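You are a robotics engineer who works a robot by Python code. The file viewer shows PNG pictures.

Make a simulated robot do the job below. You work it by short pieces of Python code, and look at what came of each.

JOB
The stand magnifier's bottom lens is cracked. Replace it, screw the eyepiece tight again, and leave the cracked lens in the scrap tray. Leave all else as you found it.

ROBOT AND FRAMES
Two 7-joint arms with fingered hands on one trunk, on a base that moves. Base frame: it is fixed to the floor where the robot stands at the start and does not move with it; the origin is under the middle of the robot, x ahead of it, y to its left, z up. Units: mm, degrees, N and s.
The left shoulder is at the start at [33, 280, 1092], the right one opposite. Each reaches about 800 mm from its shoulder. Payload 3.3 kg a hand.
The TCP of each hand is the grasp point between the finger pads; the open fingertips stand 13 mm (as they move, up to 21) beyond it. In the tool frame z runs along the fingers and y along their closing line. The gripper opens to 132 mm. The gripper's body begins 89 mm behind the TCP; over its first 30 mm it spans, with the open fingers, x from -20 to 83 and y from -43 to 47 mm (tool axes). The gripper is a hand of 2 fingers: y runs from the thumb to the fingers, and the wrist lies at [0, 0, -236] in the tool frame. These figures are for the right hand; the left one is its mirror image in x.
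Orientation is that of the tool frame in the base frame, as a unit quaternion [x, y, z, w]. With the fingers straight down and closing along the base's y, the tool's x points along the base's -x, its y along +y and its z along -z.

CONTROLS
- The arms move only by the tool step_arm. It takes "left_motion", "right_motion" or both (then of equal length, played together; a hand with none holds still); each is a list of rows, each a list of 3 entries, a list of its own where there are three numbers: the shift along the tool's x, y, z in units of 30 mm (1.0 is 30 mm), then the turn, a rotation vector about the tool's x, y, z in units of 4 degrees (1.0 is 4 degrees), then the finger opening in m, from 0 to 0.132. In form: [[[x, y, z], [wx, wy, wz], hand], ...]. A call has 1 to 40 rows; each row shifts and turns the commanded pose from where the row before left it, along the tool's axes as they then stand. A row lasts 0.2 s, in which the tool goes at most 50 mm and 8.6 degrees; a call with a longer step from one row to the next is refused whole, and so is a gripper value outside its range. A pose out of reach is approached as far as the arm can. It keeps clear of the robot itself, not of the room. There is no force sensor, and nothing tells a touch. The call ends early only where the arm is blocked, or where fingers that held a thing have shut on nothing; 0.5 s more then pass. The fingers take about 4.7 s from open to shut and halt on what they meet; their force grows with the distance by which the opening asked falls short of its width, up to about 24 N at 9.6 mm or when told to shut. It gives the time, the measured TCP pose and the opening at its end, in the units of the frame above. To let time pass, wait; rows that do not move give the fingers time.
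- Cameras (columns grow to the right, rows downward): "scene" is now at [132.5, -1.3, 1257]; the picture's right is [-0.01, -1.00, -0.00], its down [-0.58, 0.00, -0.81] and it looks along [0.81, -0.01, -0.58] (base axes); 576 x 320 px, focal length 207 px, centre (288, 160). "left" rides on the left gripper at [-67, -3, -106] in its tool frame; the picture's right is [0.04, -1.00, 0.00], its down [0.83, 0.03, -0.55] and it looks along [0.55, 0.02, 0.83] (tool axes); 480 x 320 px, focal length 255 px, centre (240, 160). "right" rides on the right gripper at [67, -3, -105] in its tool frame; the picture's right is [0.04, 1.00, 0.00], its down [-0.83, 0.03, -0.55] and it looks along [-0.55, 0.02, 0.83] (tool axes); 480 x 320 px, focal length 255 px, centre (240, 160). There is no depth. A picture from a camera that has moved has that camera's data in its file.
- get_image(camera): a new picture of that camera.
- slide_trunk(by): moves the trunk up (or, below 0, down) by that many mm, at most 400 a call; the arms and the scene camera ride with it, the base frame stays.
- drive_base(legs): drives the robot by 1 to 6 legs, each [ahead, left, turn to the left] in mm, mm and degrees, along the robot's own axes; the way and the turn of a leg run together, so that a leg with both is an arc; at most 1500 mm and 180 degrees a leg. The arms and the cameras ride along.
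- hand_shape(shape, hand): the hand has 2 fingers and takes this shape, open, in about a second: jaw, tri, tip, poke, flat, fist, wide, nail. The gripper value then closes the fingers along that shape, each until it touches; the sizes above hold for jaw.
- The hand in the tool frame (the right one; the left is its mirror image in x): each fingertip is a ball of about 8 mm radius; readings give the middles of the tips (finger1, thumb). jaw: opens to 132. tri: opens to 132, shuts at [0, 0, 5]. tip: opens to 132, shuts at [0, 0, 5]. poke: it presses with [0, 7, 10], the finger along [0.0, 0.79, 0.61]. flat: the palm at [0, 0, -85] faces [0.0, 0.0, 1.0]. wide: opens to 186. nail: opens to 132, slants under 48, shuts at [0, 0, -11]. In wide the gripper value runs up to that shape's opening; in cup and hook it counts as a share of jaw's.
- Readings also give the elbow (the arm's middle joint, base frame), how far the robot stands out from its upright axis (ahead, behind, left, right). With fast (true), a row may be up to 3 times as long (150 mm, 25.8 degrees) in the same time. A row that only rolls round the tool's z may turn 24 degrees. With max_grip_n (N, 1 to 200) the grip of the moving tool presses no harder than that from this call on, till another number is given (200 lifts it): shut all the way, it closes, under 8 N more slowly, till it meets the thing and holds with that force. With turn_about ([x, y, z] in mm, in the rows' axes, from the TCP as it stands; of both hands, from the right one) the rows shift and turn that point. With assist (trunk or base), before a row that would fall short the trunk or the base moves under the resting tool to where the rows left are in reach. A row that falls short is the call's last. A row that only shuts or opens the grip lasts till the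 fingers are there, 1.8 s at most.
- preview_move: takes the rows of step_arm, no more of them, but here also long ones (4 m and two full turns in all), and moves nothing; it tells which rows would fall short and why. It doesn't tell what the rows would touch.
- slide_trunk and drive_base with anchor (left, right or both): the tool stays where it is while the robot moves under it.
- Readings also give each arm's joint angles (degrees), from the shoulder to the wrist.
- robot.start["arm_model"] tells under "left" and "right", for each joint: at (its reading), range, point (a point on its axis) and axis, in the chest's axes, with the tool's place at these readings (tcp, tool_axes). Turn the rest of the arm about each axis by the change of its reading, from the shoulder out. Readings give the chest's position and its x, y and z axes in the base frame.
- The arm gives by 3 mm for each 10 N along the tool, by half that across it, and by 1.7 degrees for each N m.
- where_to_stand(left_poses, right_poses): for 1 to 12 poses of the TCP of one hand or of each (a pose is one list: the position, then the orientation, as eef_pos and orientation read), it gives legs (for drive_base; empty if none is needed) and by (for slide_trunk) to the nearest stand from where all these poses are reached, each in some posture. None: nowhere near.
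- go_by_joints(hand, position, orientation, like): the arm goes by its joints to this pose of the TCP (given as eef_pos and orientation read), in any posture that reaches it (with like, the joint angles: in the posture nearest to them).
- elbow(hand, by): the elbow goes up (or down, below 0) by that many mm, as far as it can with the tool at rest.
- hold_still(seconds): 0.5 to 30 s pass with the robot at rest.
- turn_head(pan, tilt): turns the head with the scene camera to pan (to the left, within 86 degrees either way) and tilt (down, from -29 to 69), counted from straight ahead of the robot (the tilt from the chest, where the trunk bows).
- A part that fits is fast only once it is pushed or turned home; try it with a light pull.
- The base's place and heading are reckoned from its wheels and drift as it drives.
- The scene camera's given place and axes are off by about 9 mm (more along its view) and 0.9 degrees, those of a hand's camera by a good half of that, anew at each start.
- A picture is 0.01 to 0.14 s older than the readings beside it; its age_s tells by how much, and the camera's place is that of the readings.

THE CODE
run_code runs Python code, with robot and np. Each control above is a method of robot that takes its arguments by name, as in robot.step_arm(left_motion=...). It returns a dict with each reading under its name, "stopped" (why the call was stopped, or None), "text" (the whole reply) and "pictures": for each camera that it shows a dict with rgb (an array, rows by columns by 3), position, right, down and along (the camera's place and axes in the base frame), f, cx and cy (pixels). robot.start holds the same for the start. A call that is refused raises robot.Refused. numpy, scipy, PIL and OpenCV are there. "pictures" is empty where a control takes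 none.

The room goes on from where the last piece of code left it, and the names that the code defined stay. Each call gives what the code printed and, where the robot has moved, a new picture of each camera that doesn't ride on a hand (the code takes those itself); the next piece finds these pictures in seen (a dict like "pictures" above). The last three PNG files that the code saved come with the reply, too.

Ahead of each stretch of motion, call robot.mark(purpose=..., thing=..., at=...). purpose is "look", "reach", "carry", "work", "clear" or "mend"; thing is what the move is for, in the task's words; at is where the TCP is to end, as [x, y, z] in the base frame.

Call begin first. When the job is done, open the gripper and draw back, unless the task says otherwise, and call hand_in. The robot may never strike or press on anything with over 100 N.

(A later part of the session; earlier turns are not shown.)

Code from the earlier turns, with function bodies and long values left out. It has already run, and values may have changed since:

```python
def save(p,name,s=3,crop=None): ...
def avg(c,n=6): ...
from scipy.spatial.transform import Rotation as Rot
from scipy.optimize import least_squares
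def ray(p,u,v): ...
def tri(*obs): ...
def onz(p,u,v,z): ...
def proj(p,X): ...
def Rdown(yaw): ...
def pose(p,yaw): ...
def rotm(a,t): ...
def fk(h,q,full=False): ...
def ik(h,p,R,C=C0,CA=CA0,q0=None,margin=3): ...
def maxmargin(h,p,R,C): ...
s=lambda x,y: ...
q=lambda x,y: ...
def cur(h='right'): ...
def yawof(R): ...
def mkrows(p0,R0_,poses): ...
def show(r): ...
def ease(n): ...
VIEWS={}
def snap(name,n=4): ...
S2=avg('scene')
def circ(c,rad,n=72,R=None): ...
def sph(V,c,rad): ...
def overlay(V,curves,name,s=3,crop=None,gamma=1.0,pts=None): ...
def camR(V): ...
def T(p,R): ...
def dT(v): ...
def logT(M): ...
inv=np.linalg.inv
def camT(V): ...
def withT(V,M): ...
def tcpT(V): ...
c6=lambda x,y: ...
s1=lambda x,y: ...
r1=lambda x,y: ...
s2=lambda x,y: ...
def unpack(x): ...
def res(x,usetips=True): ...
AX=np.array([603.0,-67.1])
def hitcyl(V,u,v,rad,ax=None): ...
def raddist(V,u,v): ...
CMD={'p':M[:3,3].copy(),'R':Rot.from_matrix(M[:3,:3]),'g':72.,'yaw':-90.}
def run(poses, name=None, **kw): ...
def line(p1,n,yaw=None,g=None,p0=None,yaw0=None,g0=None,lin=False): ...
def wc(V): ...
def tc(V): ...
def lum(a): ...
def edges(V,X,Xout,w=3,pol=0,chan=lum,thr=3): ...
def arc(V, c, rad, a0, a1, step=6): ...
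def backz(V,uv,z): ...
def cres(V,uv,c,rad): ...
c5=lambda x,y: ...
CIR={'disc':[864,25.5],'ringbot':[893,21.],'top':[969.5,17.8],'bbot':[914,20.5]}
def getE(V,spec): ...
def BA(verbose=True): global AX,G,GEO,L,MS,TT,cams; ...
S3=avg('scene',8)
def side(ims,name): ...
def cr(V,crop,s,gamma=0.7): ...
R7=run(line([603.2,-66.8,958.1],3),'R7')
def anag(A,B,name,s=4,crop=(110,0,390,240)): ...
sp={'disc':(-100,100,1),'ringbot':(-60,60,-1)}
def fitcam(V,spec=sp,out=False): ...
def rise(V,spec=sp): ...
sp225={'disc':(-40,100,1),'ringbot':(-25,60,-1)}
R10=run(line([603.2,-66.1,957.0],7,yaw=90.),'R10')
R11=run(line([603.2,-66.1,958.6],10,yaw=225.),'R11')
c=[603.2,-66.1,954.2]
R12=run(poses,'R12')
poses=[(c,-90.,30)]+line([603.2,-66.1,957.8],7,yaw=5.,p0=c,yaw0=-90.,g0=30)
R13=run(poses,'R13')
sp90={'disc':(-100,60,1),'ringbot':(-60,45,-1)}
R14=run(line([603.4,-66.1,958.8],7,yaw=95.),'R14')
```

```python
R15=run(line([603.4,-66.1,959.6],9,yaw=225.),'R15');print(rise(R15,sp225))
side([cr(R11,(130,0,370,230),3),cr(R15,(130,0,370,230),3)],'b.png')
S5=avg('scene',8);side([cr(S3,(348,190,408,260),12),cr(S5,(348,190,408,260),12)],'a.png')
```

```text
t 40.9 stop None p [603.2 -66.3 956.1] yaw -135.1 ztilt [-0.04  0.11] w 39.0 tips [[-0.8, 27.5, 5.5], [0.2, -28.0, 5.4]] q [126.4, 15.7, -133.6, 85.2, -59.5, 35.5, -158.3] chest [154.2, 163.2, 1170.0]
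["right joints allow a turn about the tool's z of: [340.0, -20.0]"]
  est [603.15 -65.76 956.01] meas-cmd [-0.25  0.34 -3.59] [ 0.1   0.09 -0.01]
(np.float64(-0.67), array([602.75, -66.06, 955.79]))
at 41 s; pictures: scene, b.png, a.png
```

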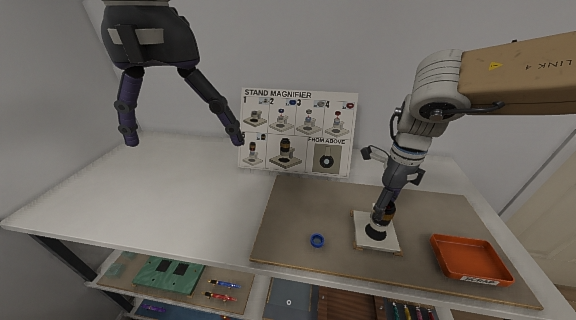

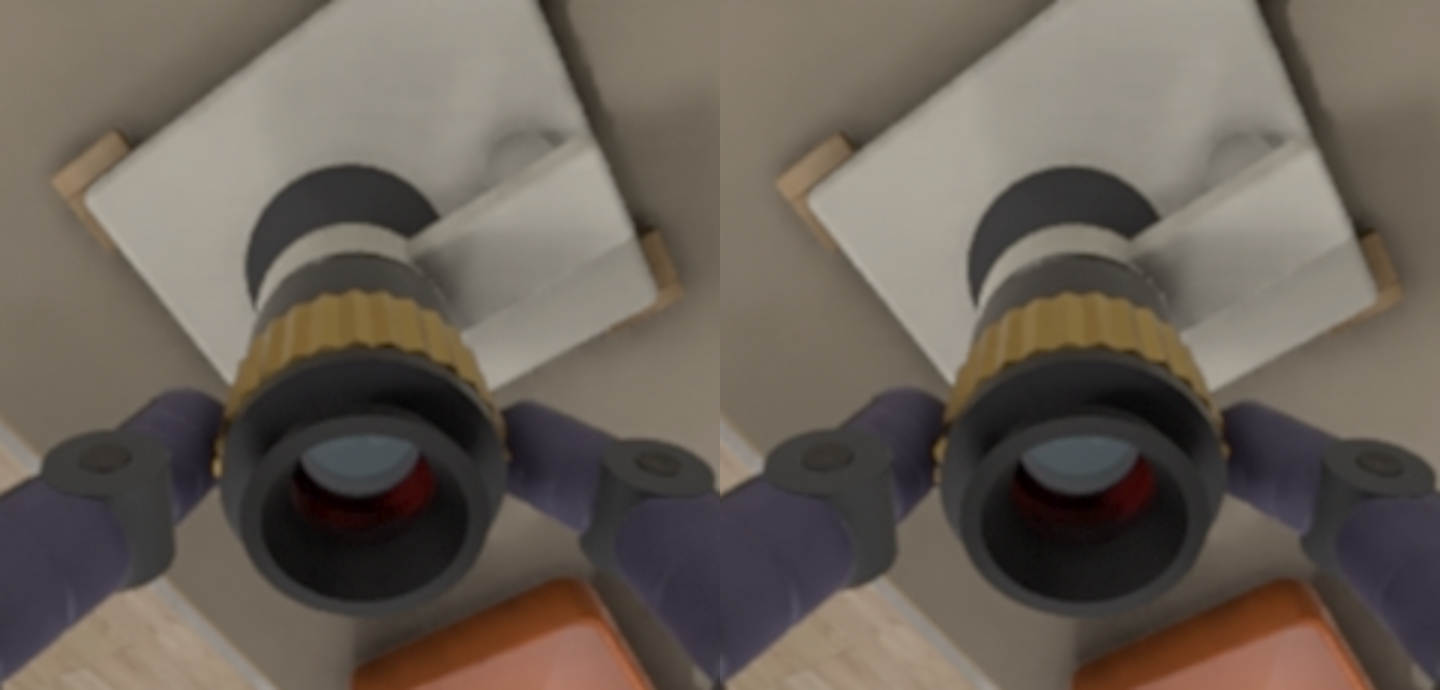

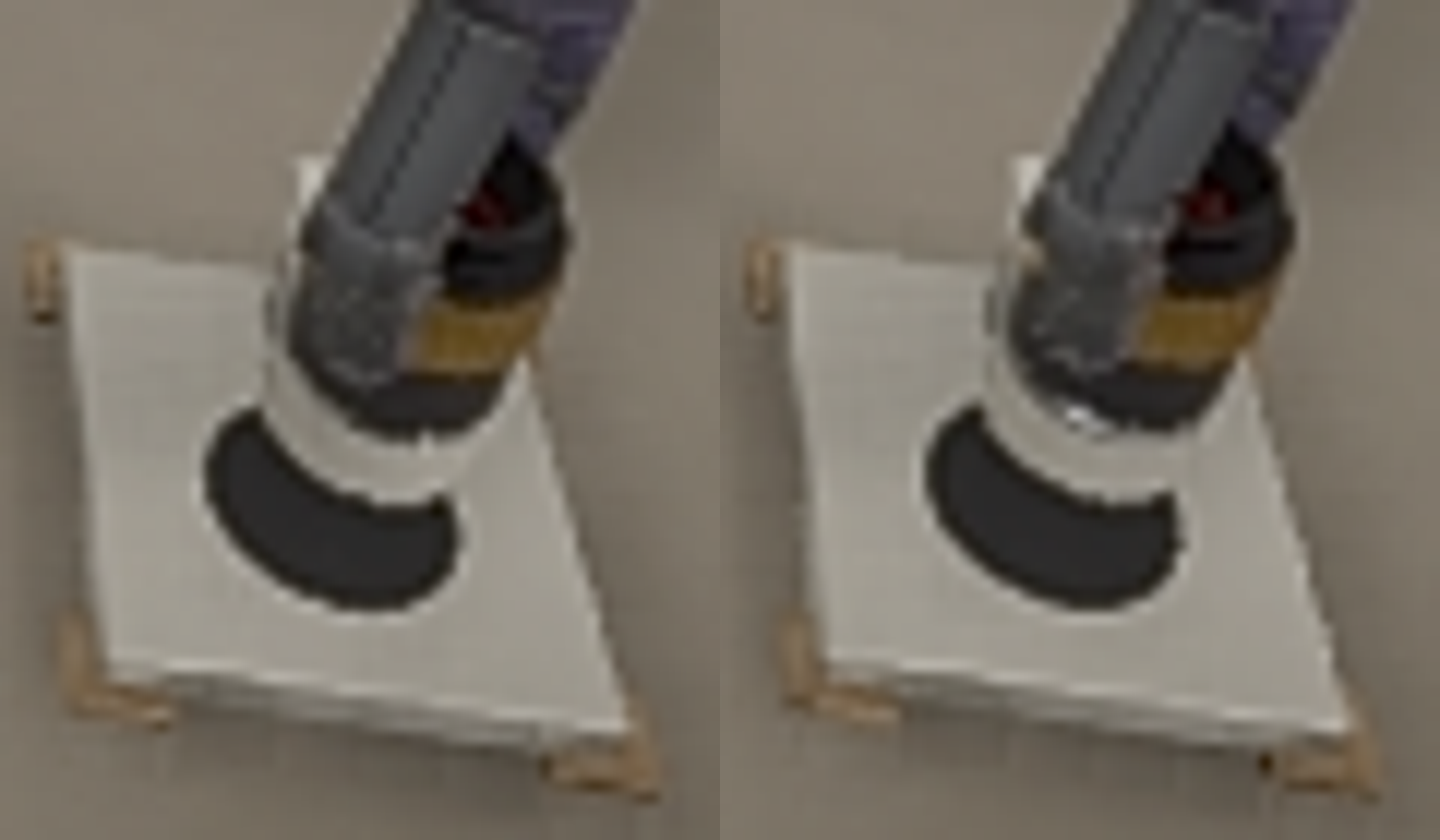

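```python
c=[603.5,-66.1,955.2]
poses=[(c,225.,30),(c,225.,57)]+line(c,18,yaw=-90.,p0=c,yaw0=225.,g0=57)
R16=run(poses,'R16');print(rise(R16))
poses=[(c,-90.,30)]+line([603.5,-66.1,959.6],10,yaw=55.,p0=c,yaw0=-90.,g0=30)
R17=run(poses,'R17');print(rise(R17))
side([cr(R16,(130,0,370,230),3),cr(R17,(130,0,370,230),3)],'b.png')
```

```text
t 45.9 stop None p [600.3 -64.3 954.3] yaw -90.3 ztilt [-0.24  0.08] w 57.4 tips [[-0.1, 36.8, 5.1], [0.0, -36.9, 4.8]] q [119.4, 18.8, -120.3, 81.6, -73.4, 28.6, 150.5] chest [153.4, 163.9, 1173.4]
["right joints allow a turn about the tool's z of: [20.0, -330.0]"]
  est [600.59 -64.63 954.51] meas-cmd [-2.91  1.47 -0.69] [ 0.03  0.18 -0.25]
(np.float64(2.23), array([601.79, -65.4 , 954.16]))
t 49.0 stop None p [602.5 -65.6 955. ] yaw 55.4 ztilt [0. 0.] w 39.8 tips [[0.5, 27.8, 4.1], [-0.1, -27.7, 3.5]] q [123.7, 17.2, -128.3, 84.3, -65.1, 32.5, 9.0] chest [154.5, 161.2, 1174.0]
["right joints allow a turn about the tool's z of: [170.0, -190.0]"]
  est [602.78 -66.39 954.82] meas-cmd [-0.72 -0.29 -4.78] [ 0.01 -0.02  0.34]
(np.float64(2.62), array([602.6 , -66.52, 954.37]))
at 49 s; pictures: scene, b.png
```

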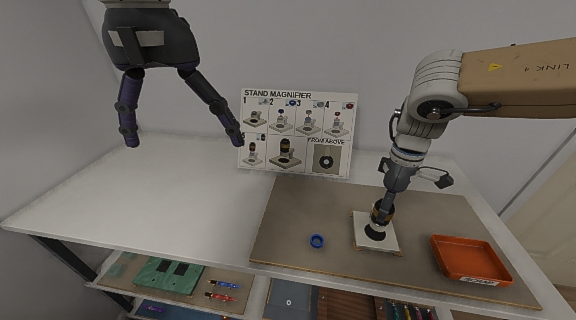

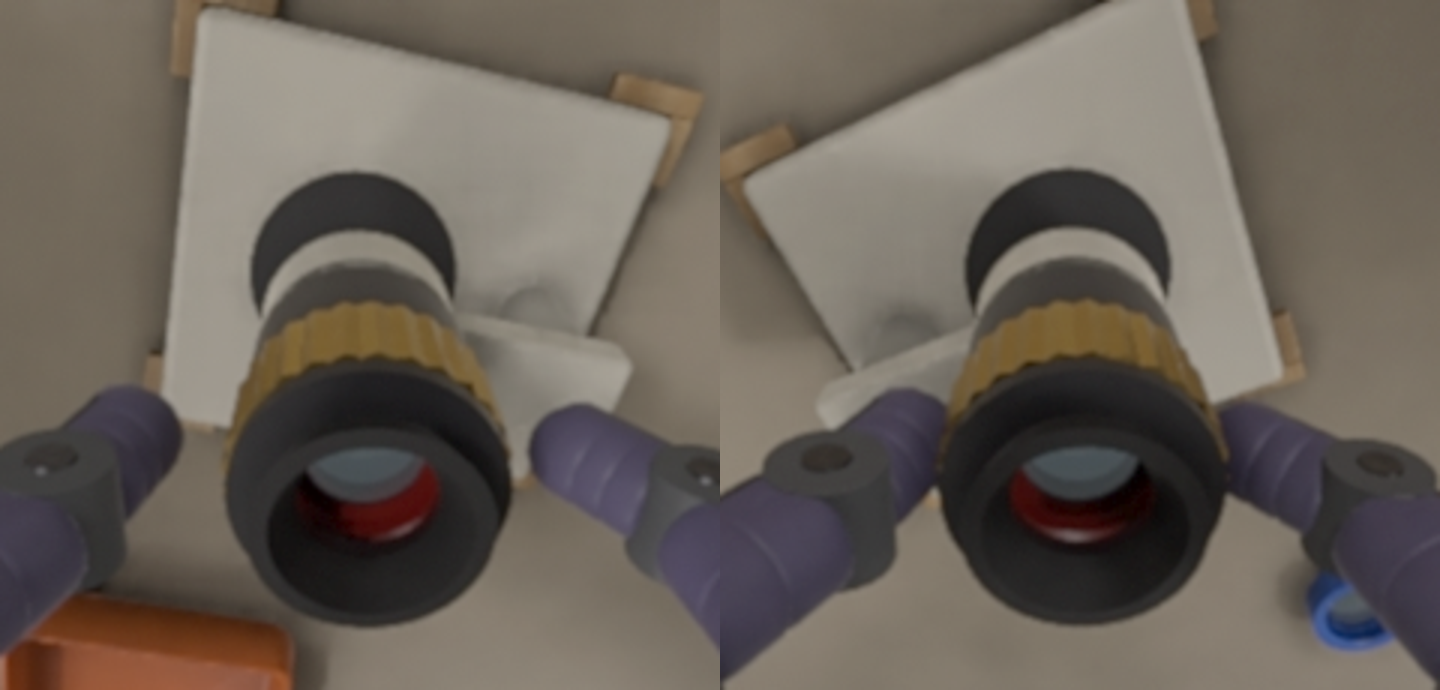

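```python
R18=run(line([603.5,-66.1,959.4],11,yaw=228.),'R18');print(rise(R18,sp225))
side([cr(R15,(130,0,370,230),3),cr(R18,(130,0,370,230),3)],'b.png')
S6=avg('scene',8);side([cr(S5,(348,190,408,260),12),cr(S6,(348,190,408,260),12)],'a.png')
```

```text
t 51.6 stop None p [602.6 -64.7 956.5] yaw -132.2 ztilt [-0.09  0.21] w 39.7 tips [[0.5, 27.8, 4.1], [-0.1, -27.7, 3.5]] q [125.6, 16.1, -132.0, 85.0, -61.0, 34.6, -161.6] chest [155.0, 161.9, 1171.8]
["right joints allow a turn about the tool's z of: [340.0, -20.0]"]
  est [603.28 -65.29 955.9 ] meas-cmd [-0.22  0.81 -3.5 ] [ 0.18  0.07 -0.09]
(np.float64(0.17), array([603.2 , -65.35, 955.6 ]))
at 52 s; pictures: scene, b.png, a.png
```

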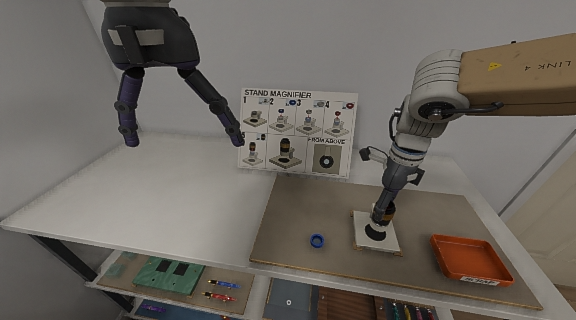

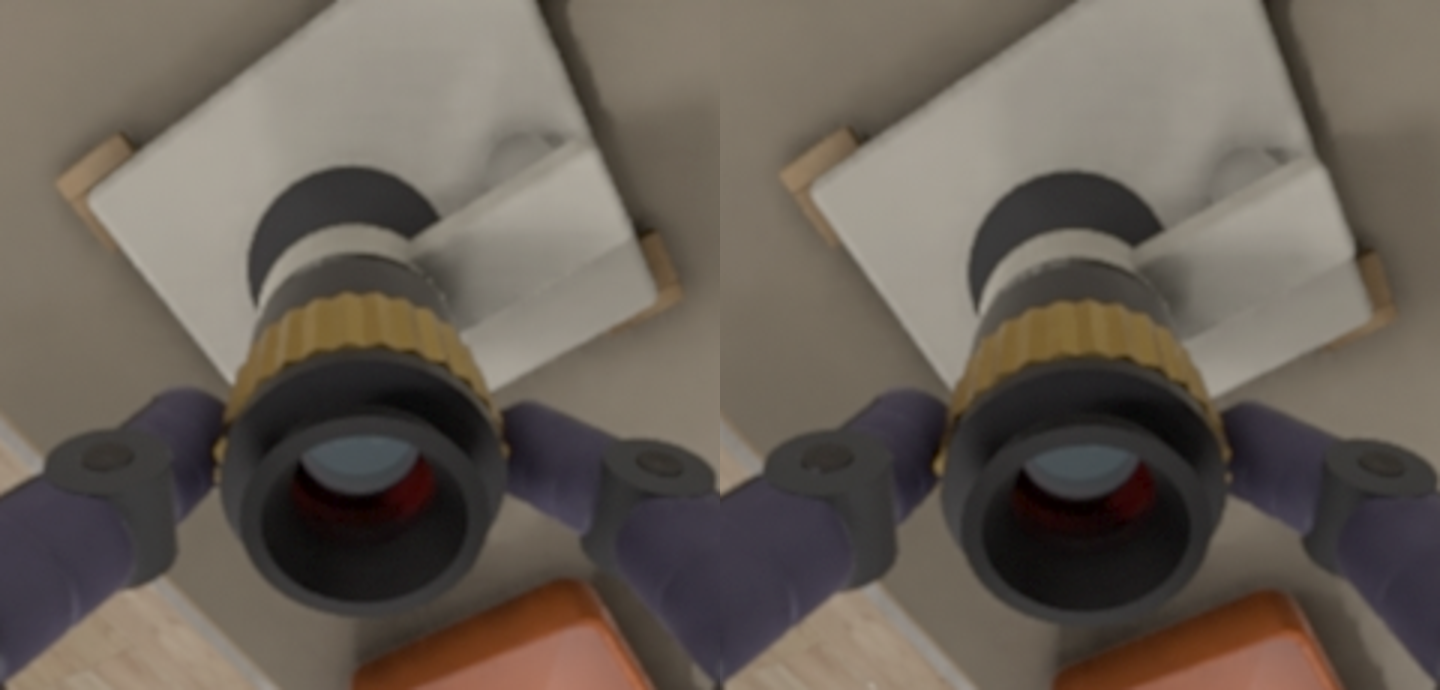

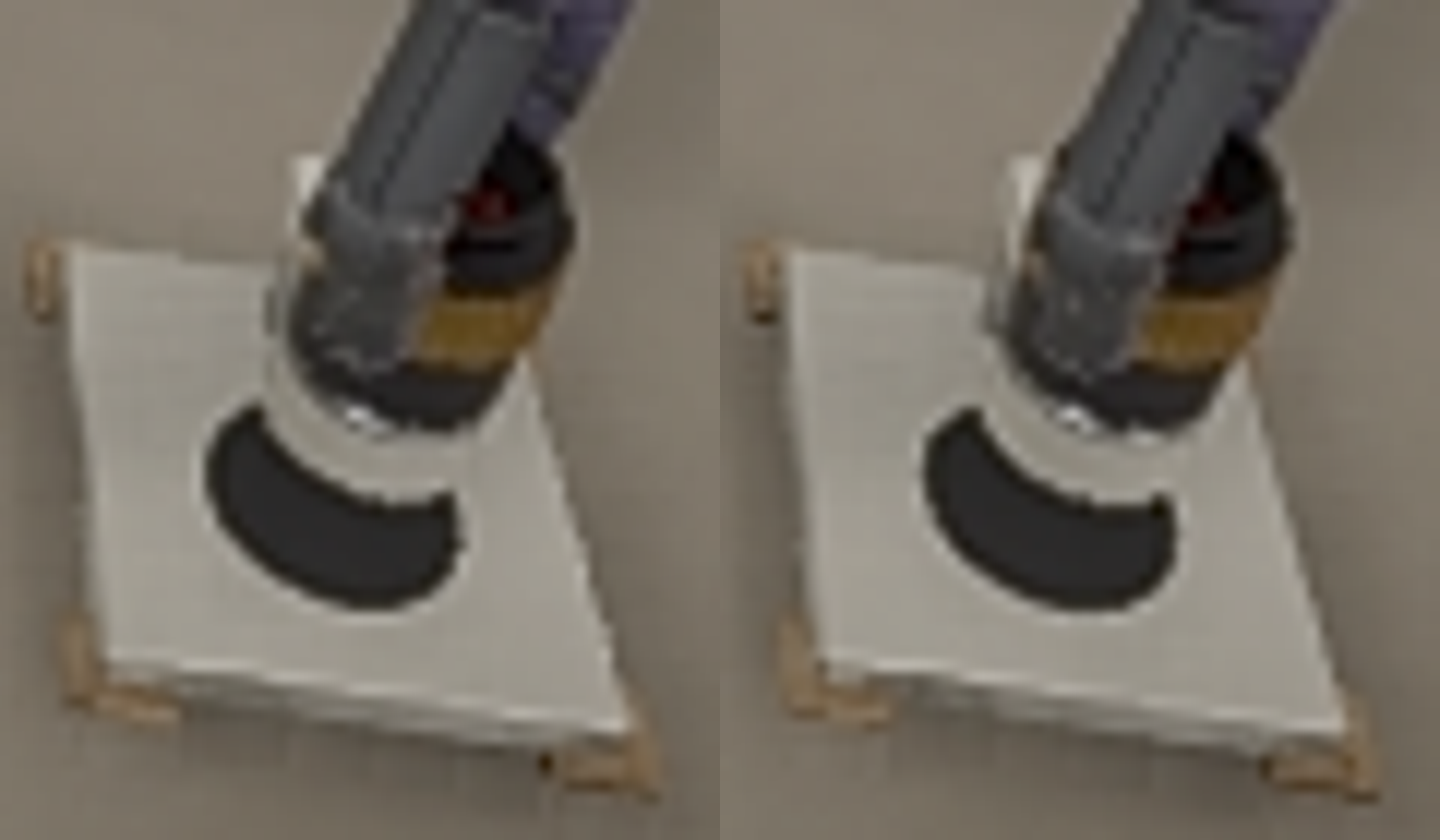

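```python
c=[603.8,-66.5,956.4]
poses=[(c,228.,30),(c,228.,57)]+line(c,18,yaw=-90.,p0=c,yaw0=228.,g0=57)
R19=run(poses,'R19');print(rise(R19))
poses=[(c,-90.,30)]+line([603.6,-66.4,960.0],8,yaw=20.,p0=c,yaw0=-90.,g0=30)
R20=run(poses,'R20');print(rise(R20))
side([cr(R19,(130,0,370,230),3),cr(R20,(130,0,370,230),3)],'b.png')
```

```text
t 56.5 stop None p [603.2 -66.7 956.1] yaw -90.3 ztilt [-0.   -0.16] w 56.7 tips [[0.0, 35.4, 3.9], [-0.1, -36.5, 4.8]] q [118.5, 19.4, -118.3, 81.1, -75.4, 27.3, 149.6] chest [154.4, 162.9, 1172.6]
["right joints allow a turn about the tool's z of: [20.0, -330.0]"]
  est [602.47 -66.63 955.72] meas-cmd [-1.33 -0.13 -0.68] [-0.15  0.02 -0.32]
(np.float64(3.29), array([602.68, -67.29, 955.  ]))
t 59.2 stop None p [602.2 -65.9 956.8] yaw 19.9 ztilt [-0.02  0.11] w 39.5 tips [[0.2, 28.7, 5.2], [0.6, -27.6, 3.9]] q [123.7, 17.1, -128.6, 83.8, -65.0, 33.0, 44.2] chest [154.7, 162.6, 1173.6]
["right joints allow a turn about the tool's z of: [130.0, -220.0]"]
  est [603.16 -66.69 956.14] meas-cmd [-0.44 -0.29 -3.86] [ 0.09 -0.01 -0.03]
(np.float64(35.04), array([603.6 , -66.08, 955.7 ]))
at 59 s; pictures: scene, b.png
```

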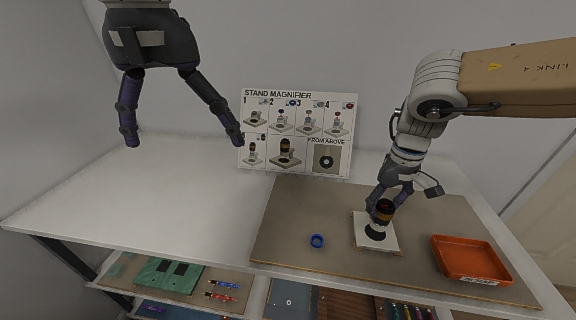

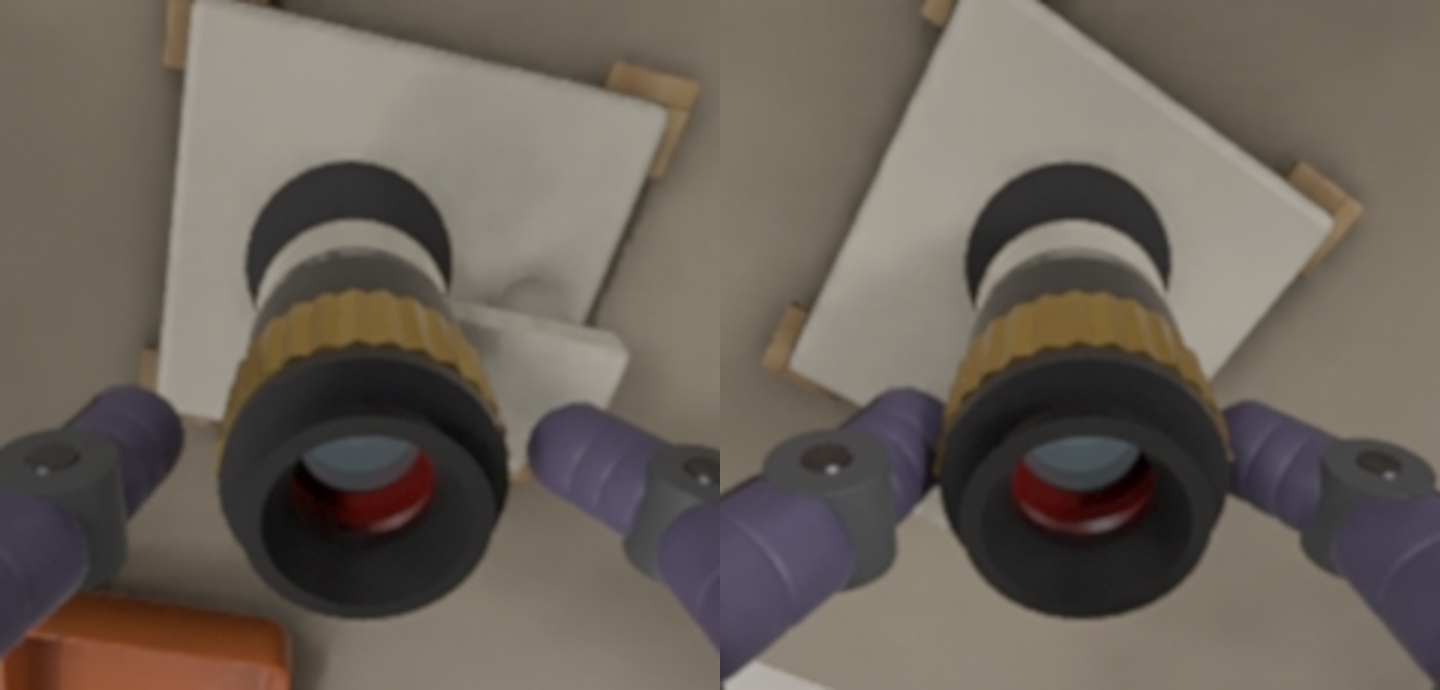

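```python
def rise(V,spec=sp,z0=4):
    W=fitcam(V,spec);z=CIR['top'][0]+z0
    for it in range(3):
        e=edges(W,*arc(W,[*AX,z],CIR['top'][1],135,225),pol=1,w=7)
        if len(e)<3: return None,W['T'][:3,3]
        z=least_squares(lambda a:cres(W,e,[*AX,a[0]],CIR['top'][1]),[z],loss='soft_l1',bounds=(z-6,z+6)).x[0]
    return round(z-CIR['top'][0],2),W['T'][:3,3]
print(rise(R20))
R21=run(line([603.6,-66.4,960.2],7,yaw=115.),'R21');print(rise(R21,{'disc':(-100,40,1),'ringbot':(-60,25,-1)}))
side([cr(R20,(130,0,370,230),3),cr(R21,(130,0,370,230),3)],'b.png')
```

```text
(np.float64(3.62), array([603.6 , -66.08, 955.7 ]))
t 61.1 stop None p [603.3 -66.1 960.5] yaw 115.2 ztilt [0.12 0.19] w 39.3 tips [[0.2, 28.7, 5.2], [0.6, -27.6, 3.9]] q [124.5, 17.0, -128.8, 83.9, -64.9, 33.5, -51.1] chest [152.9, 163.4, 1172.5]
["right joints allow a turn about the tool's z of: [230.0, -130.0]"]
  est [602.5  -66.31 960.16] meas-cmd [-1.1   0.09 -0.04] [ 0.18 -0.1   0.19]
(np.float64(8.47), array([602.66, -65.85, 959.98]))
at 61 s; pictures: scene, b.png
```

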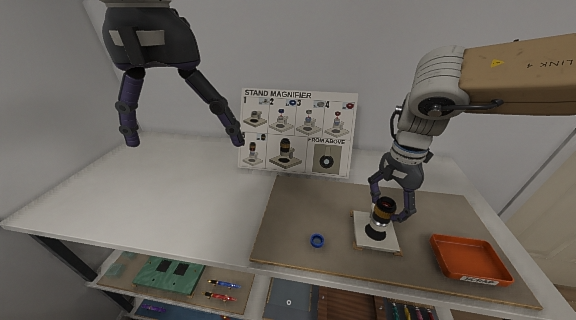

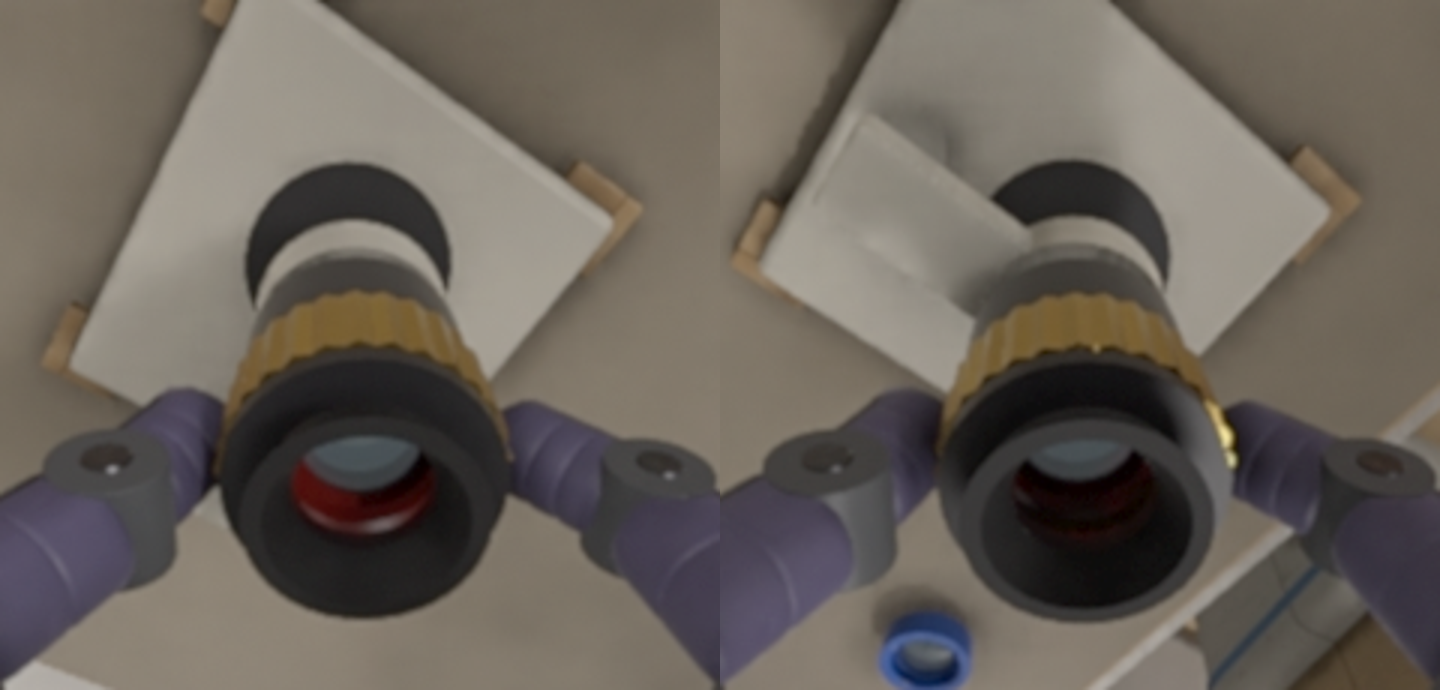

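```python
robot.mark(purpose='carry',thing='eyepiece',at=[603,-66,1020])
R22=run(line([603.7,-66.6,1020],15),'R22')
S7=avg('scene',8)
side([cr(R22,(130,0,370,230),4),cr(S7,(353,175,413,260),10)],'b.png')
```

```text
t 64.4 stop None p [ 601.6  -65.2 1020.2] yaw 114.8 ztilt [0.16 0.03] w 39.3 tips [[0.2, 28.7, 5.2], [0.6, -27.6, 3.9]] q [131.3, 14.7, -129.2, 79.7, -70.2, 41.8, -55.5] chest [152.7, 163.5, 1172.5]
["right joints allow a turn about the tool's z of: [230.0, -120.0]"]
  est [ 601.3   -65.43 1019.57] meas-cmd [-2.4   1.17 -0.43] [ 0.11 -0.14 -0.09]
at 64 s; pictures: scene, b.png
```

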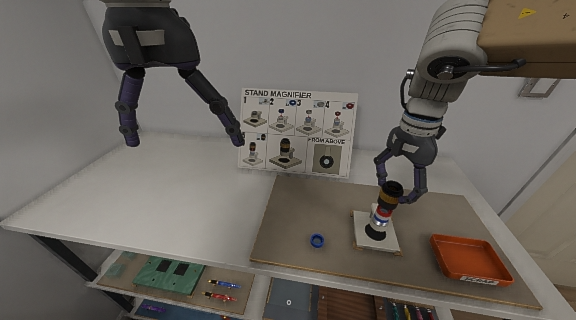

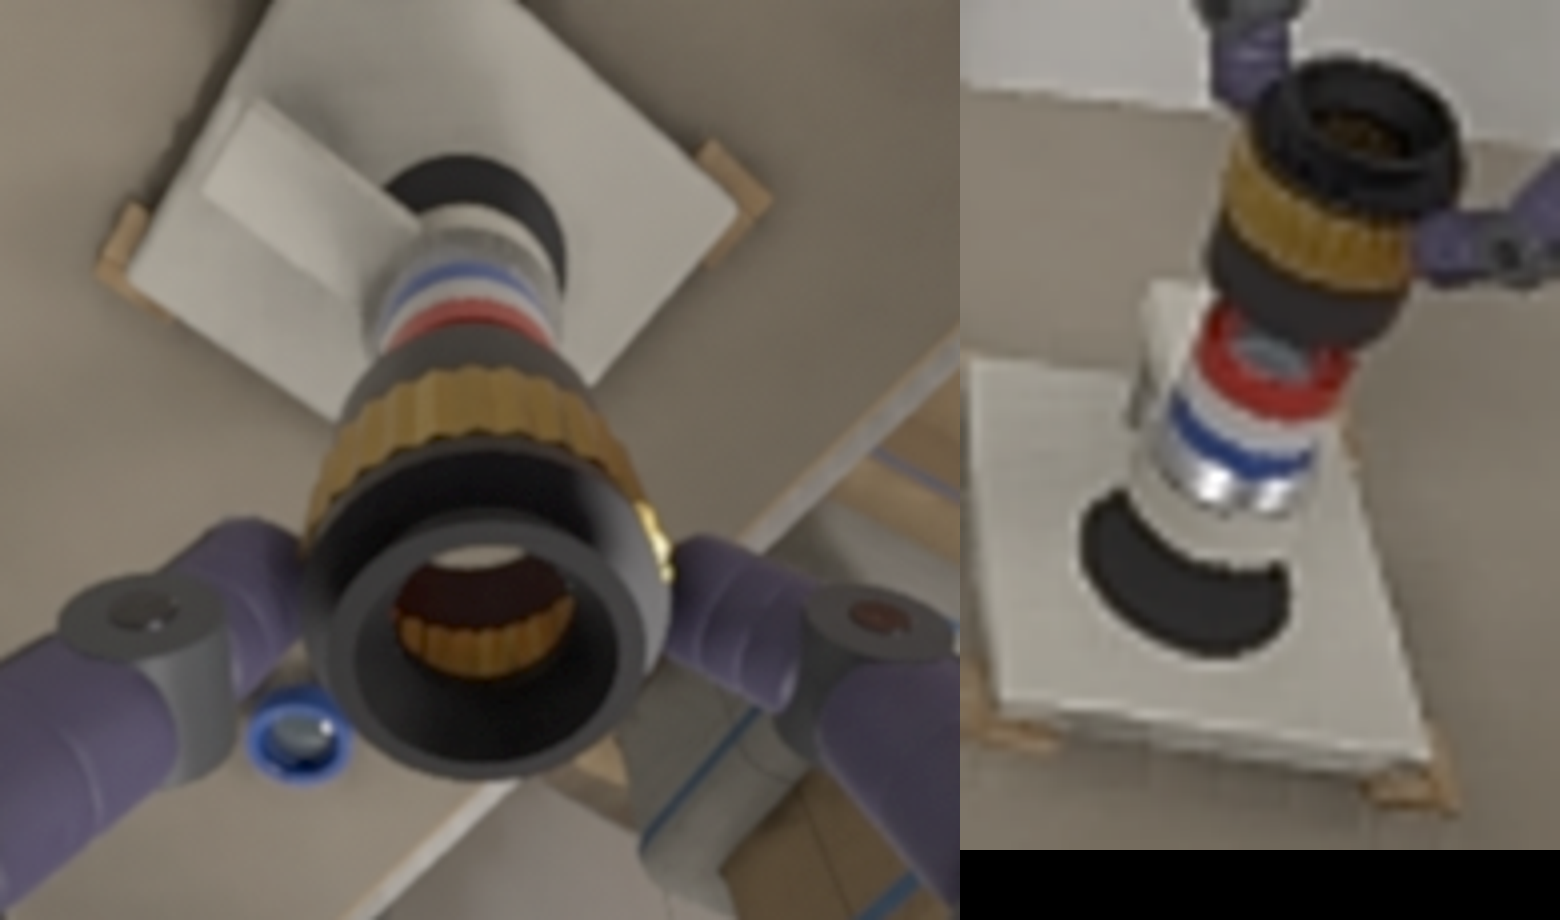

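```python
def path(wps,n,yaw=None,g=None,rad=25):
    # polyline with rounded corners from the commanded pose
    P_=[CMD['p']]+[np.array(w,float) for w in wps];pts=[P_[0]]
    for a,b,c in zip(P_,P_[1:],P_[2:]):
        r_=min(rad,np.linalg.norm(b-a)*.49,np.linalg.norm(c-b)*.49);u=b+(a-b)/np.linalg.norm(a-b)*r_;v=b+(c-b)/np.linalg.norm(c-b)*r_
        pts+=[(1-t)**2*u+2*t*(1-t)*b+t*t*v for t in np.linspace(0,1,12)]
    pts=np.array(pts+[P_[-1]]);s_=np.r_[0,np.cumsum(np.linalg.norm(np.diff(pts,axis=0),axis=1))];s_/=s_[-1]
    y0,g0=CMD['yaw'],CMD['g'];yaw=y0 if yaw is None else yaw;g=g0 if g is None else g
    t=np.arange(1,n+1)/n;e=0.2*t+0.8*(3*t**2-2*t**3)
    return [(np.array([np.interp(k,s_,pts[:,i]) for i in range(3)]),y0+(yaw-y0)*min(1,tt*1.15),g0+(g-g0)*k) for k,tt in zip(e,t)]
def prev(poses):
    return robot.preview_move(right_motion=mkrows(CMD['p'],CMD['R'],[(p,Rdown(y),g) for p,y,g in poses]))['text'].split('\n')[0]
EYE=np.array([640,-205.])
poses=path([[*EYE,1020],[*EYE,895]],17,yaw=15.,rad=60);t=prev(poses);print(t)
assert 'every row' in t
robot.mark(purpose='carry',thing='eyepiece',at=[640,-205,887])
R23=run(poses,'R23');S8=avg('scene',8)
side([cr(R23,(100,0,400,260),3),cr(S8,(353,175,443,260),8)],'b.png')
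```

```text
every row is in reach
t 68.2 stop None p [ 638.5 -205.   894.3] yaw 15.2 ztilt [ 0.24 -0.08] w 39.3 tips [[0.2, 28.7, 5.2], [0.6, -27.6, 3.9]] q [109.2, 29.1, -125.1, 62.0, -73.1, 25.3, 17.2] chest [152.5, 163.0, 1172.8]
["right joints allow a turn about the tool's z of: [160.0, -200.0]"]
  est [ 638.26 -204.74  894.7 ] meas-cmd [-1.74  0.26 -0.3 ] [-0.08 -0.27  0.21]
at 68 s; pictures: scene, b.png
```

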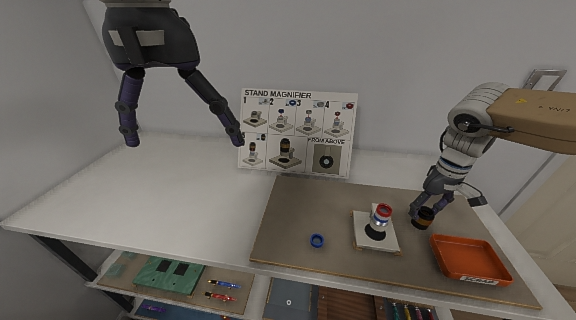

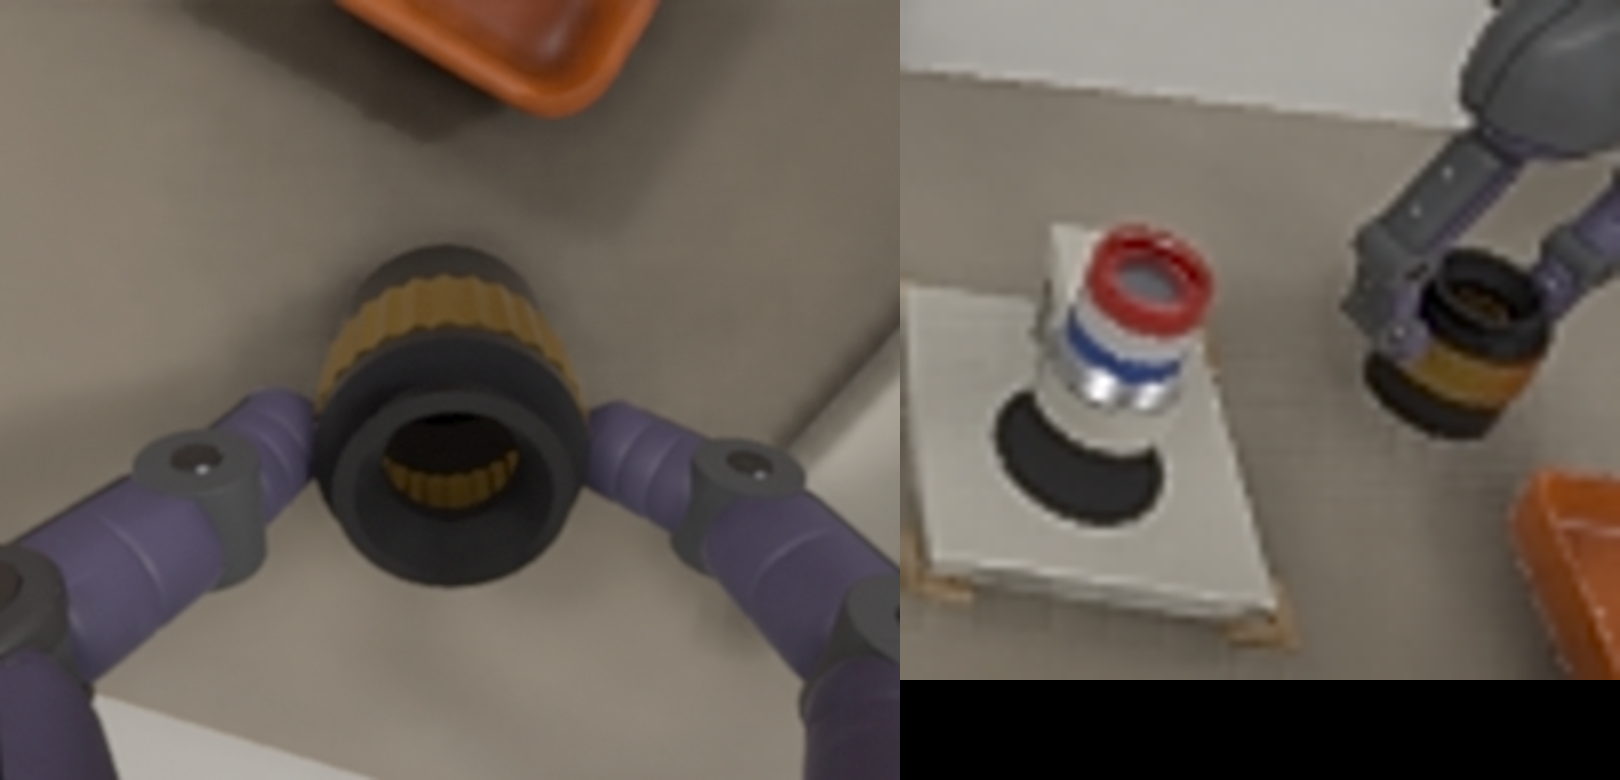

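```python
def inframe(V,M):
    return withT(V,inv(M)@camT(V))
BARREL={'top':(0,17.62,125,235,1),'topin':(0,14.4,-40,40,0),'bbot':(-54.47,20.65,-50,50,1)}
def fitobj(W,model,c0,tiltsd=3,ws=(5,3,2),chan=lum,fixz=None,sd=50):
    e=np.r_[c0,0,0].astype(float)
    mk=lambda e:T(e[:3],Rot.from_rotvec(np.radians([e[3],e[4],0])))
    for w in ws:
        U=inframe(W,mk(e));E={k:edges(U,*arc(U,[0,0,m[0]],m[1],m[2],m[3],5),pol=m[4],w=w,chan=m[5] if len(m)>5 else chan,thr=1.2) for k,m in model.items()}
        def f(e):
            U=inframe(W,mk(e));return np.concatenate([cres(U,E[k],[0,0,m[0]],m[1])/.4 for k,m in model.items()]+[e[3:]/tiltsd,(e[:3]-c0)/[sd,sd,sd if fixz is None else fixz]])
        s_=least_squares(f,e,loss='soft_l1');e=s_.x
    return e,mk(e),E,round(s_.cost,1)
def drawobj(W,model,M,E,name,s=5,crop=(110,0,390,240)):
    overlay(inframe(W,M),[circ([0,0,m[0]],m[1]) for m in model.values()],name,s,crop,0.55,np.vstack(list(E.values())))
BARREL={'top':(0,17.62,130,230,1),'topn':(0,17.62,-60,60,-1),'bbot':(-54.47,20.65,-50,50,1)}
for n,dz in(('R4',19),('R20',18.5),('R21',18.5),('R22',14),('R23',14)):
    V=VIEWS[n];tp=tcpT(V)[:3,3];e,M,E,c=fitobj(wc(V),BARREL,tp+[0,0,dz]);print(n,'top rel tcp (tool)',(inv(tcpT(V))@M)[:3,3],'bottom',(inv(tcpT(V))@M@[0,0,-54.47,1])[:3],'tilt',e[3:],c)
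    if n=='R20':drawobj(wc(V),BARREL,M,E,'a.png',6,(170,50,330,220))
drawobj(wc(V),BARREL,M,E,'b.png',6,(170,50,330,220))
```

```text
R4 top rel tcp (tool) [  0.46   0.35 -18.99] bottom [ 0.13  0.22 35.47] tilt [-0.11  0.06] 9.7
R20 top rel tcp (tool) [  1.55   0.15 -19.35] bottom [ 2.36 -0.22 35.11] tilt [-0.56  0.67] 24.7
R21 top rel tcp (tool) [  1.08   0.18 -19.5 ] bottom [ 0.93  0.7  34.97] tilt [0.09 0.46] 21.3
R22 top rel tcp (tool) [  1.35   0.25 -11.9 ] bottom [ 2.14  0.08 42.56] tilt [-0.56 -0.65] 29.9
R23 top rel tcp (tool) [  1.    -0.   -11.52] bottom [ 0.91  0.06 42.95] tilt [ 0.   -0.34] 11.9
at 68 s; pictures: a.png, b.png
```

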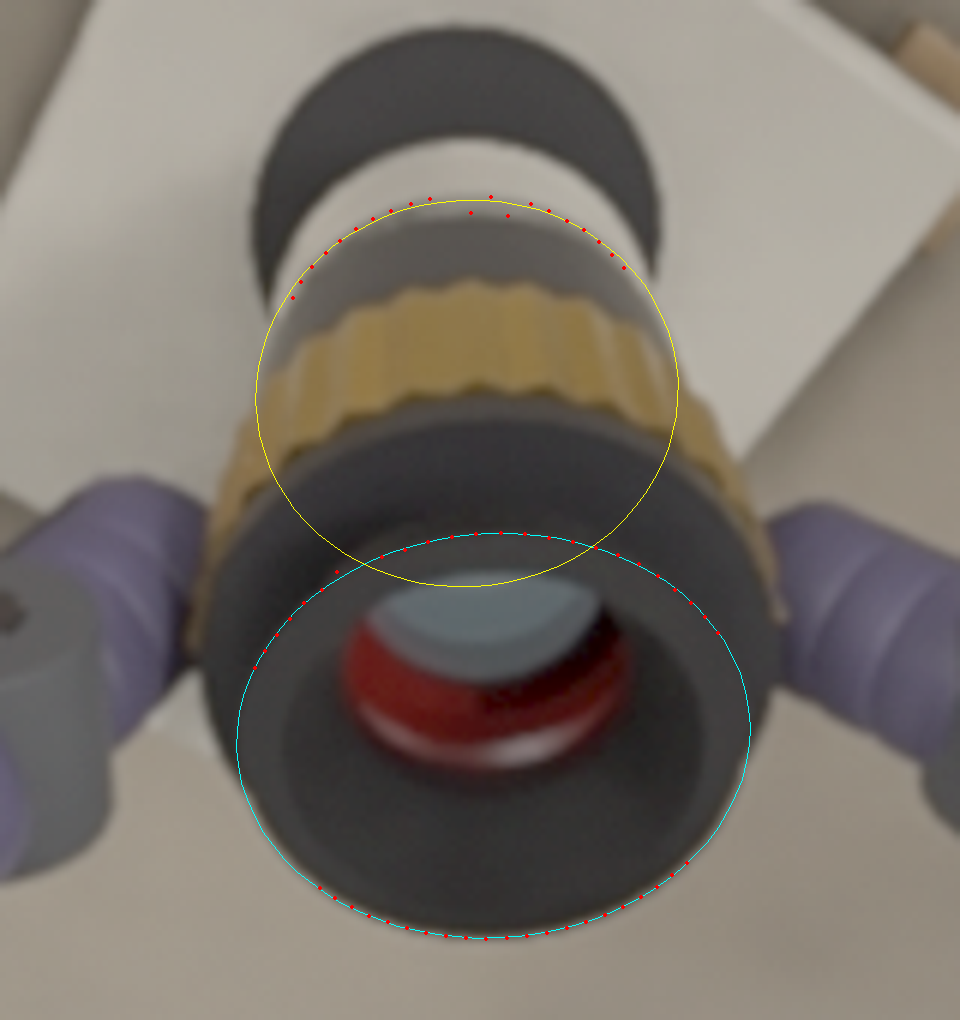

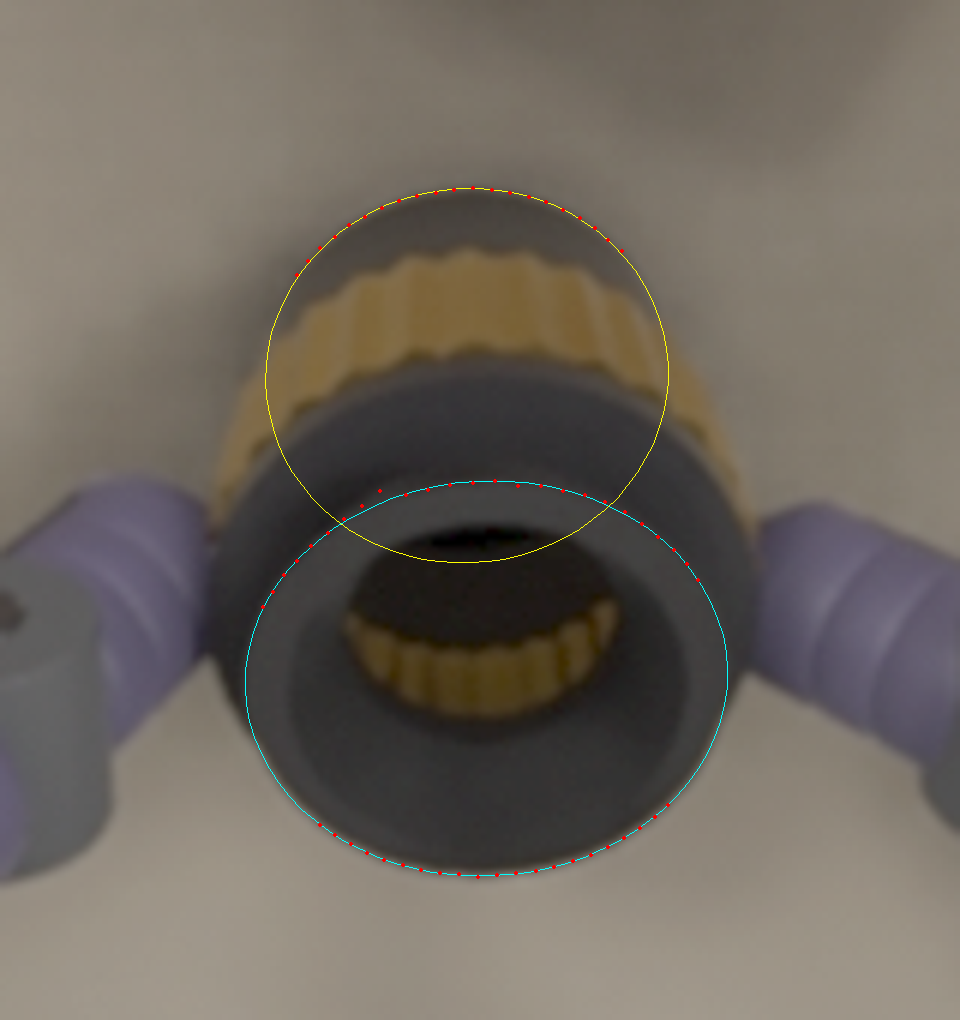

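```python
robot.mark(purpose='carry',thing='eyepiece',at=[639,-205,893])
R24=run(line([*EYE,892.5],2),'R24')
def barrel(V,dz):
    tp=tcpT(V)[:3,3];e,M,E,c=fitobj(wc(V),BARREL,tp+[0,0,dz]);A=inv(tcpT(V))@M;print('top(tool)',A[:3,3],'bottom(tool)',(A@[0,0,-54.47,1])[:3],'world top',M[:3,3],'tilt',e[3:],c);return M,E
barrel(R24,12)
anag(R23,R24,'a.png',3,(0,0,480,320))
side([cr(S2,(348,190,408,260),12),cr(S8,(348,190,408,260),12)],'b.png')
W=fitcam(R22,{'disc':(-80,40,1),'ringbot':(-60,25,-1)});print(W['T'][:3,3],tcpT(R22)[:3,3])
```

```text
t 68.9 stop None p [ 638.7 -205.   893.8] yaw 15.1 ztilt [0.21 0.14] w 39.8 tips [[0.2, 28.7, 5.2], [0.6, -27.6, 3.9]] q [109.0, 29.1, -125.1, 61.7, -73.0, 25.4, 17.1] chest [153.1, 162.1, 1172.4]
["right joints allow a turn about the tool's z of: [160.0, -200.0]"]
  est [ 638.3  -204.53  893.57] meas-cmd [-1.7   0.47  1.07] [ 0.14 -0.23  0.06]
top(tool) [  1.08  -0.04 -12.06] bottom(tool) [ 0.96 -0.05 42.41] world top [ 637.22 -204.88  905.62] tilt [ 0.16 -0.36] 22.6
[ 601.84  -65.19 1019.59] [ 601.3   -65.43 1019.57]
at 69 s; pictures: scene, a.png, b.png
```

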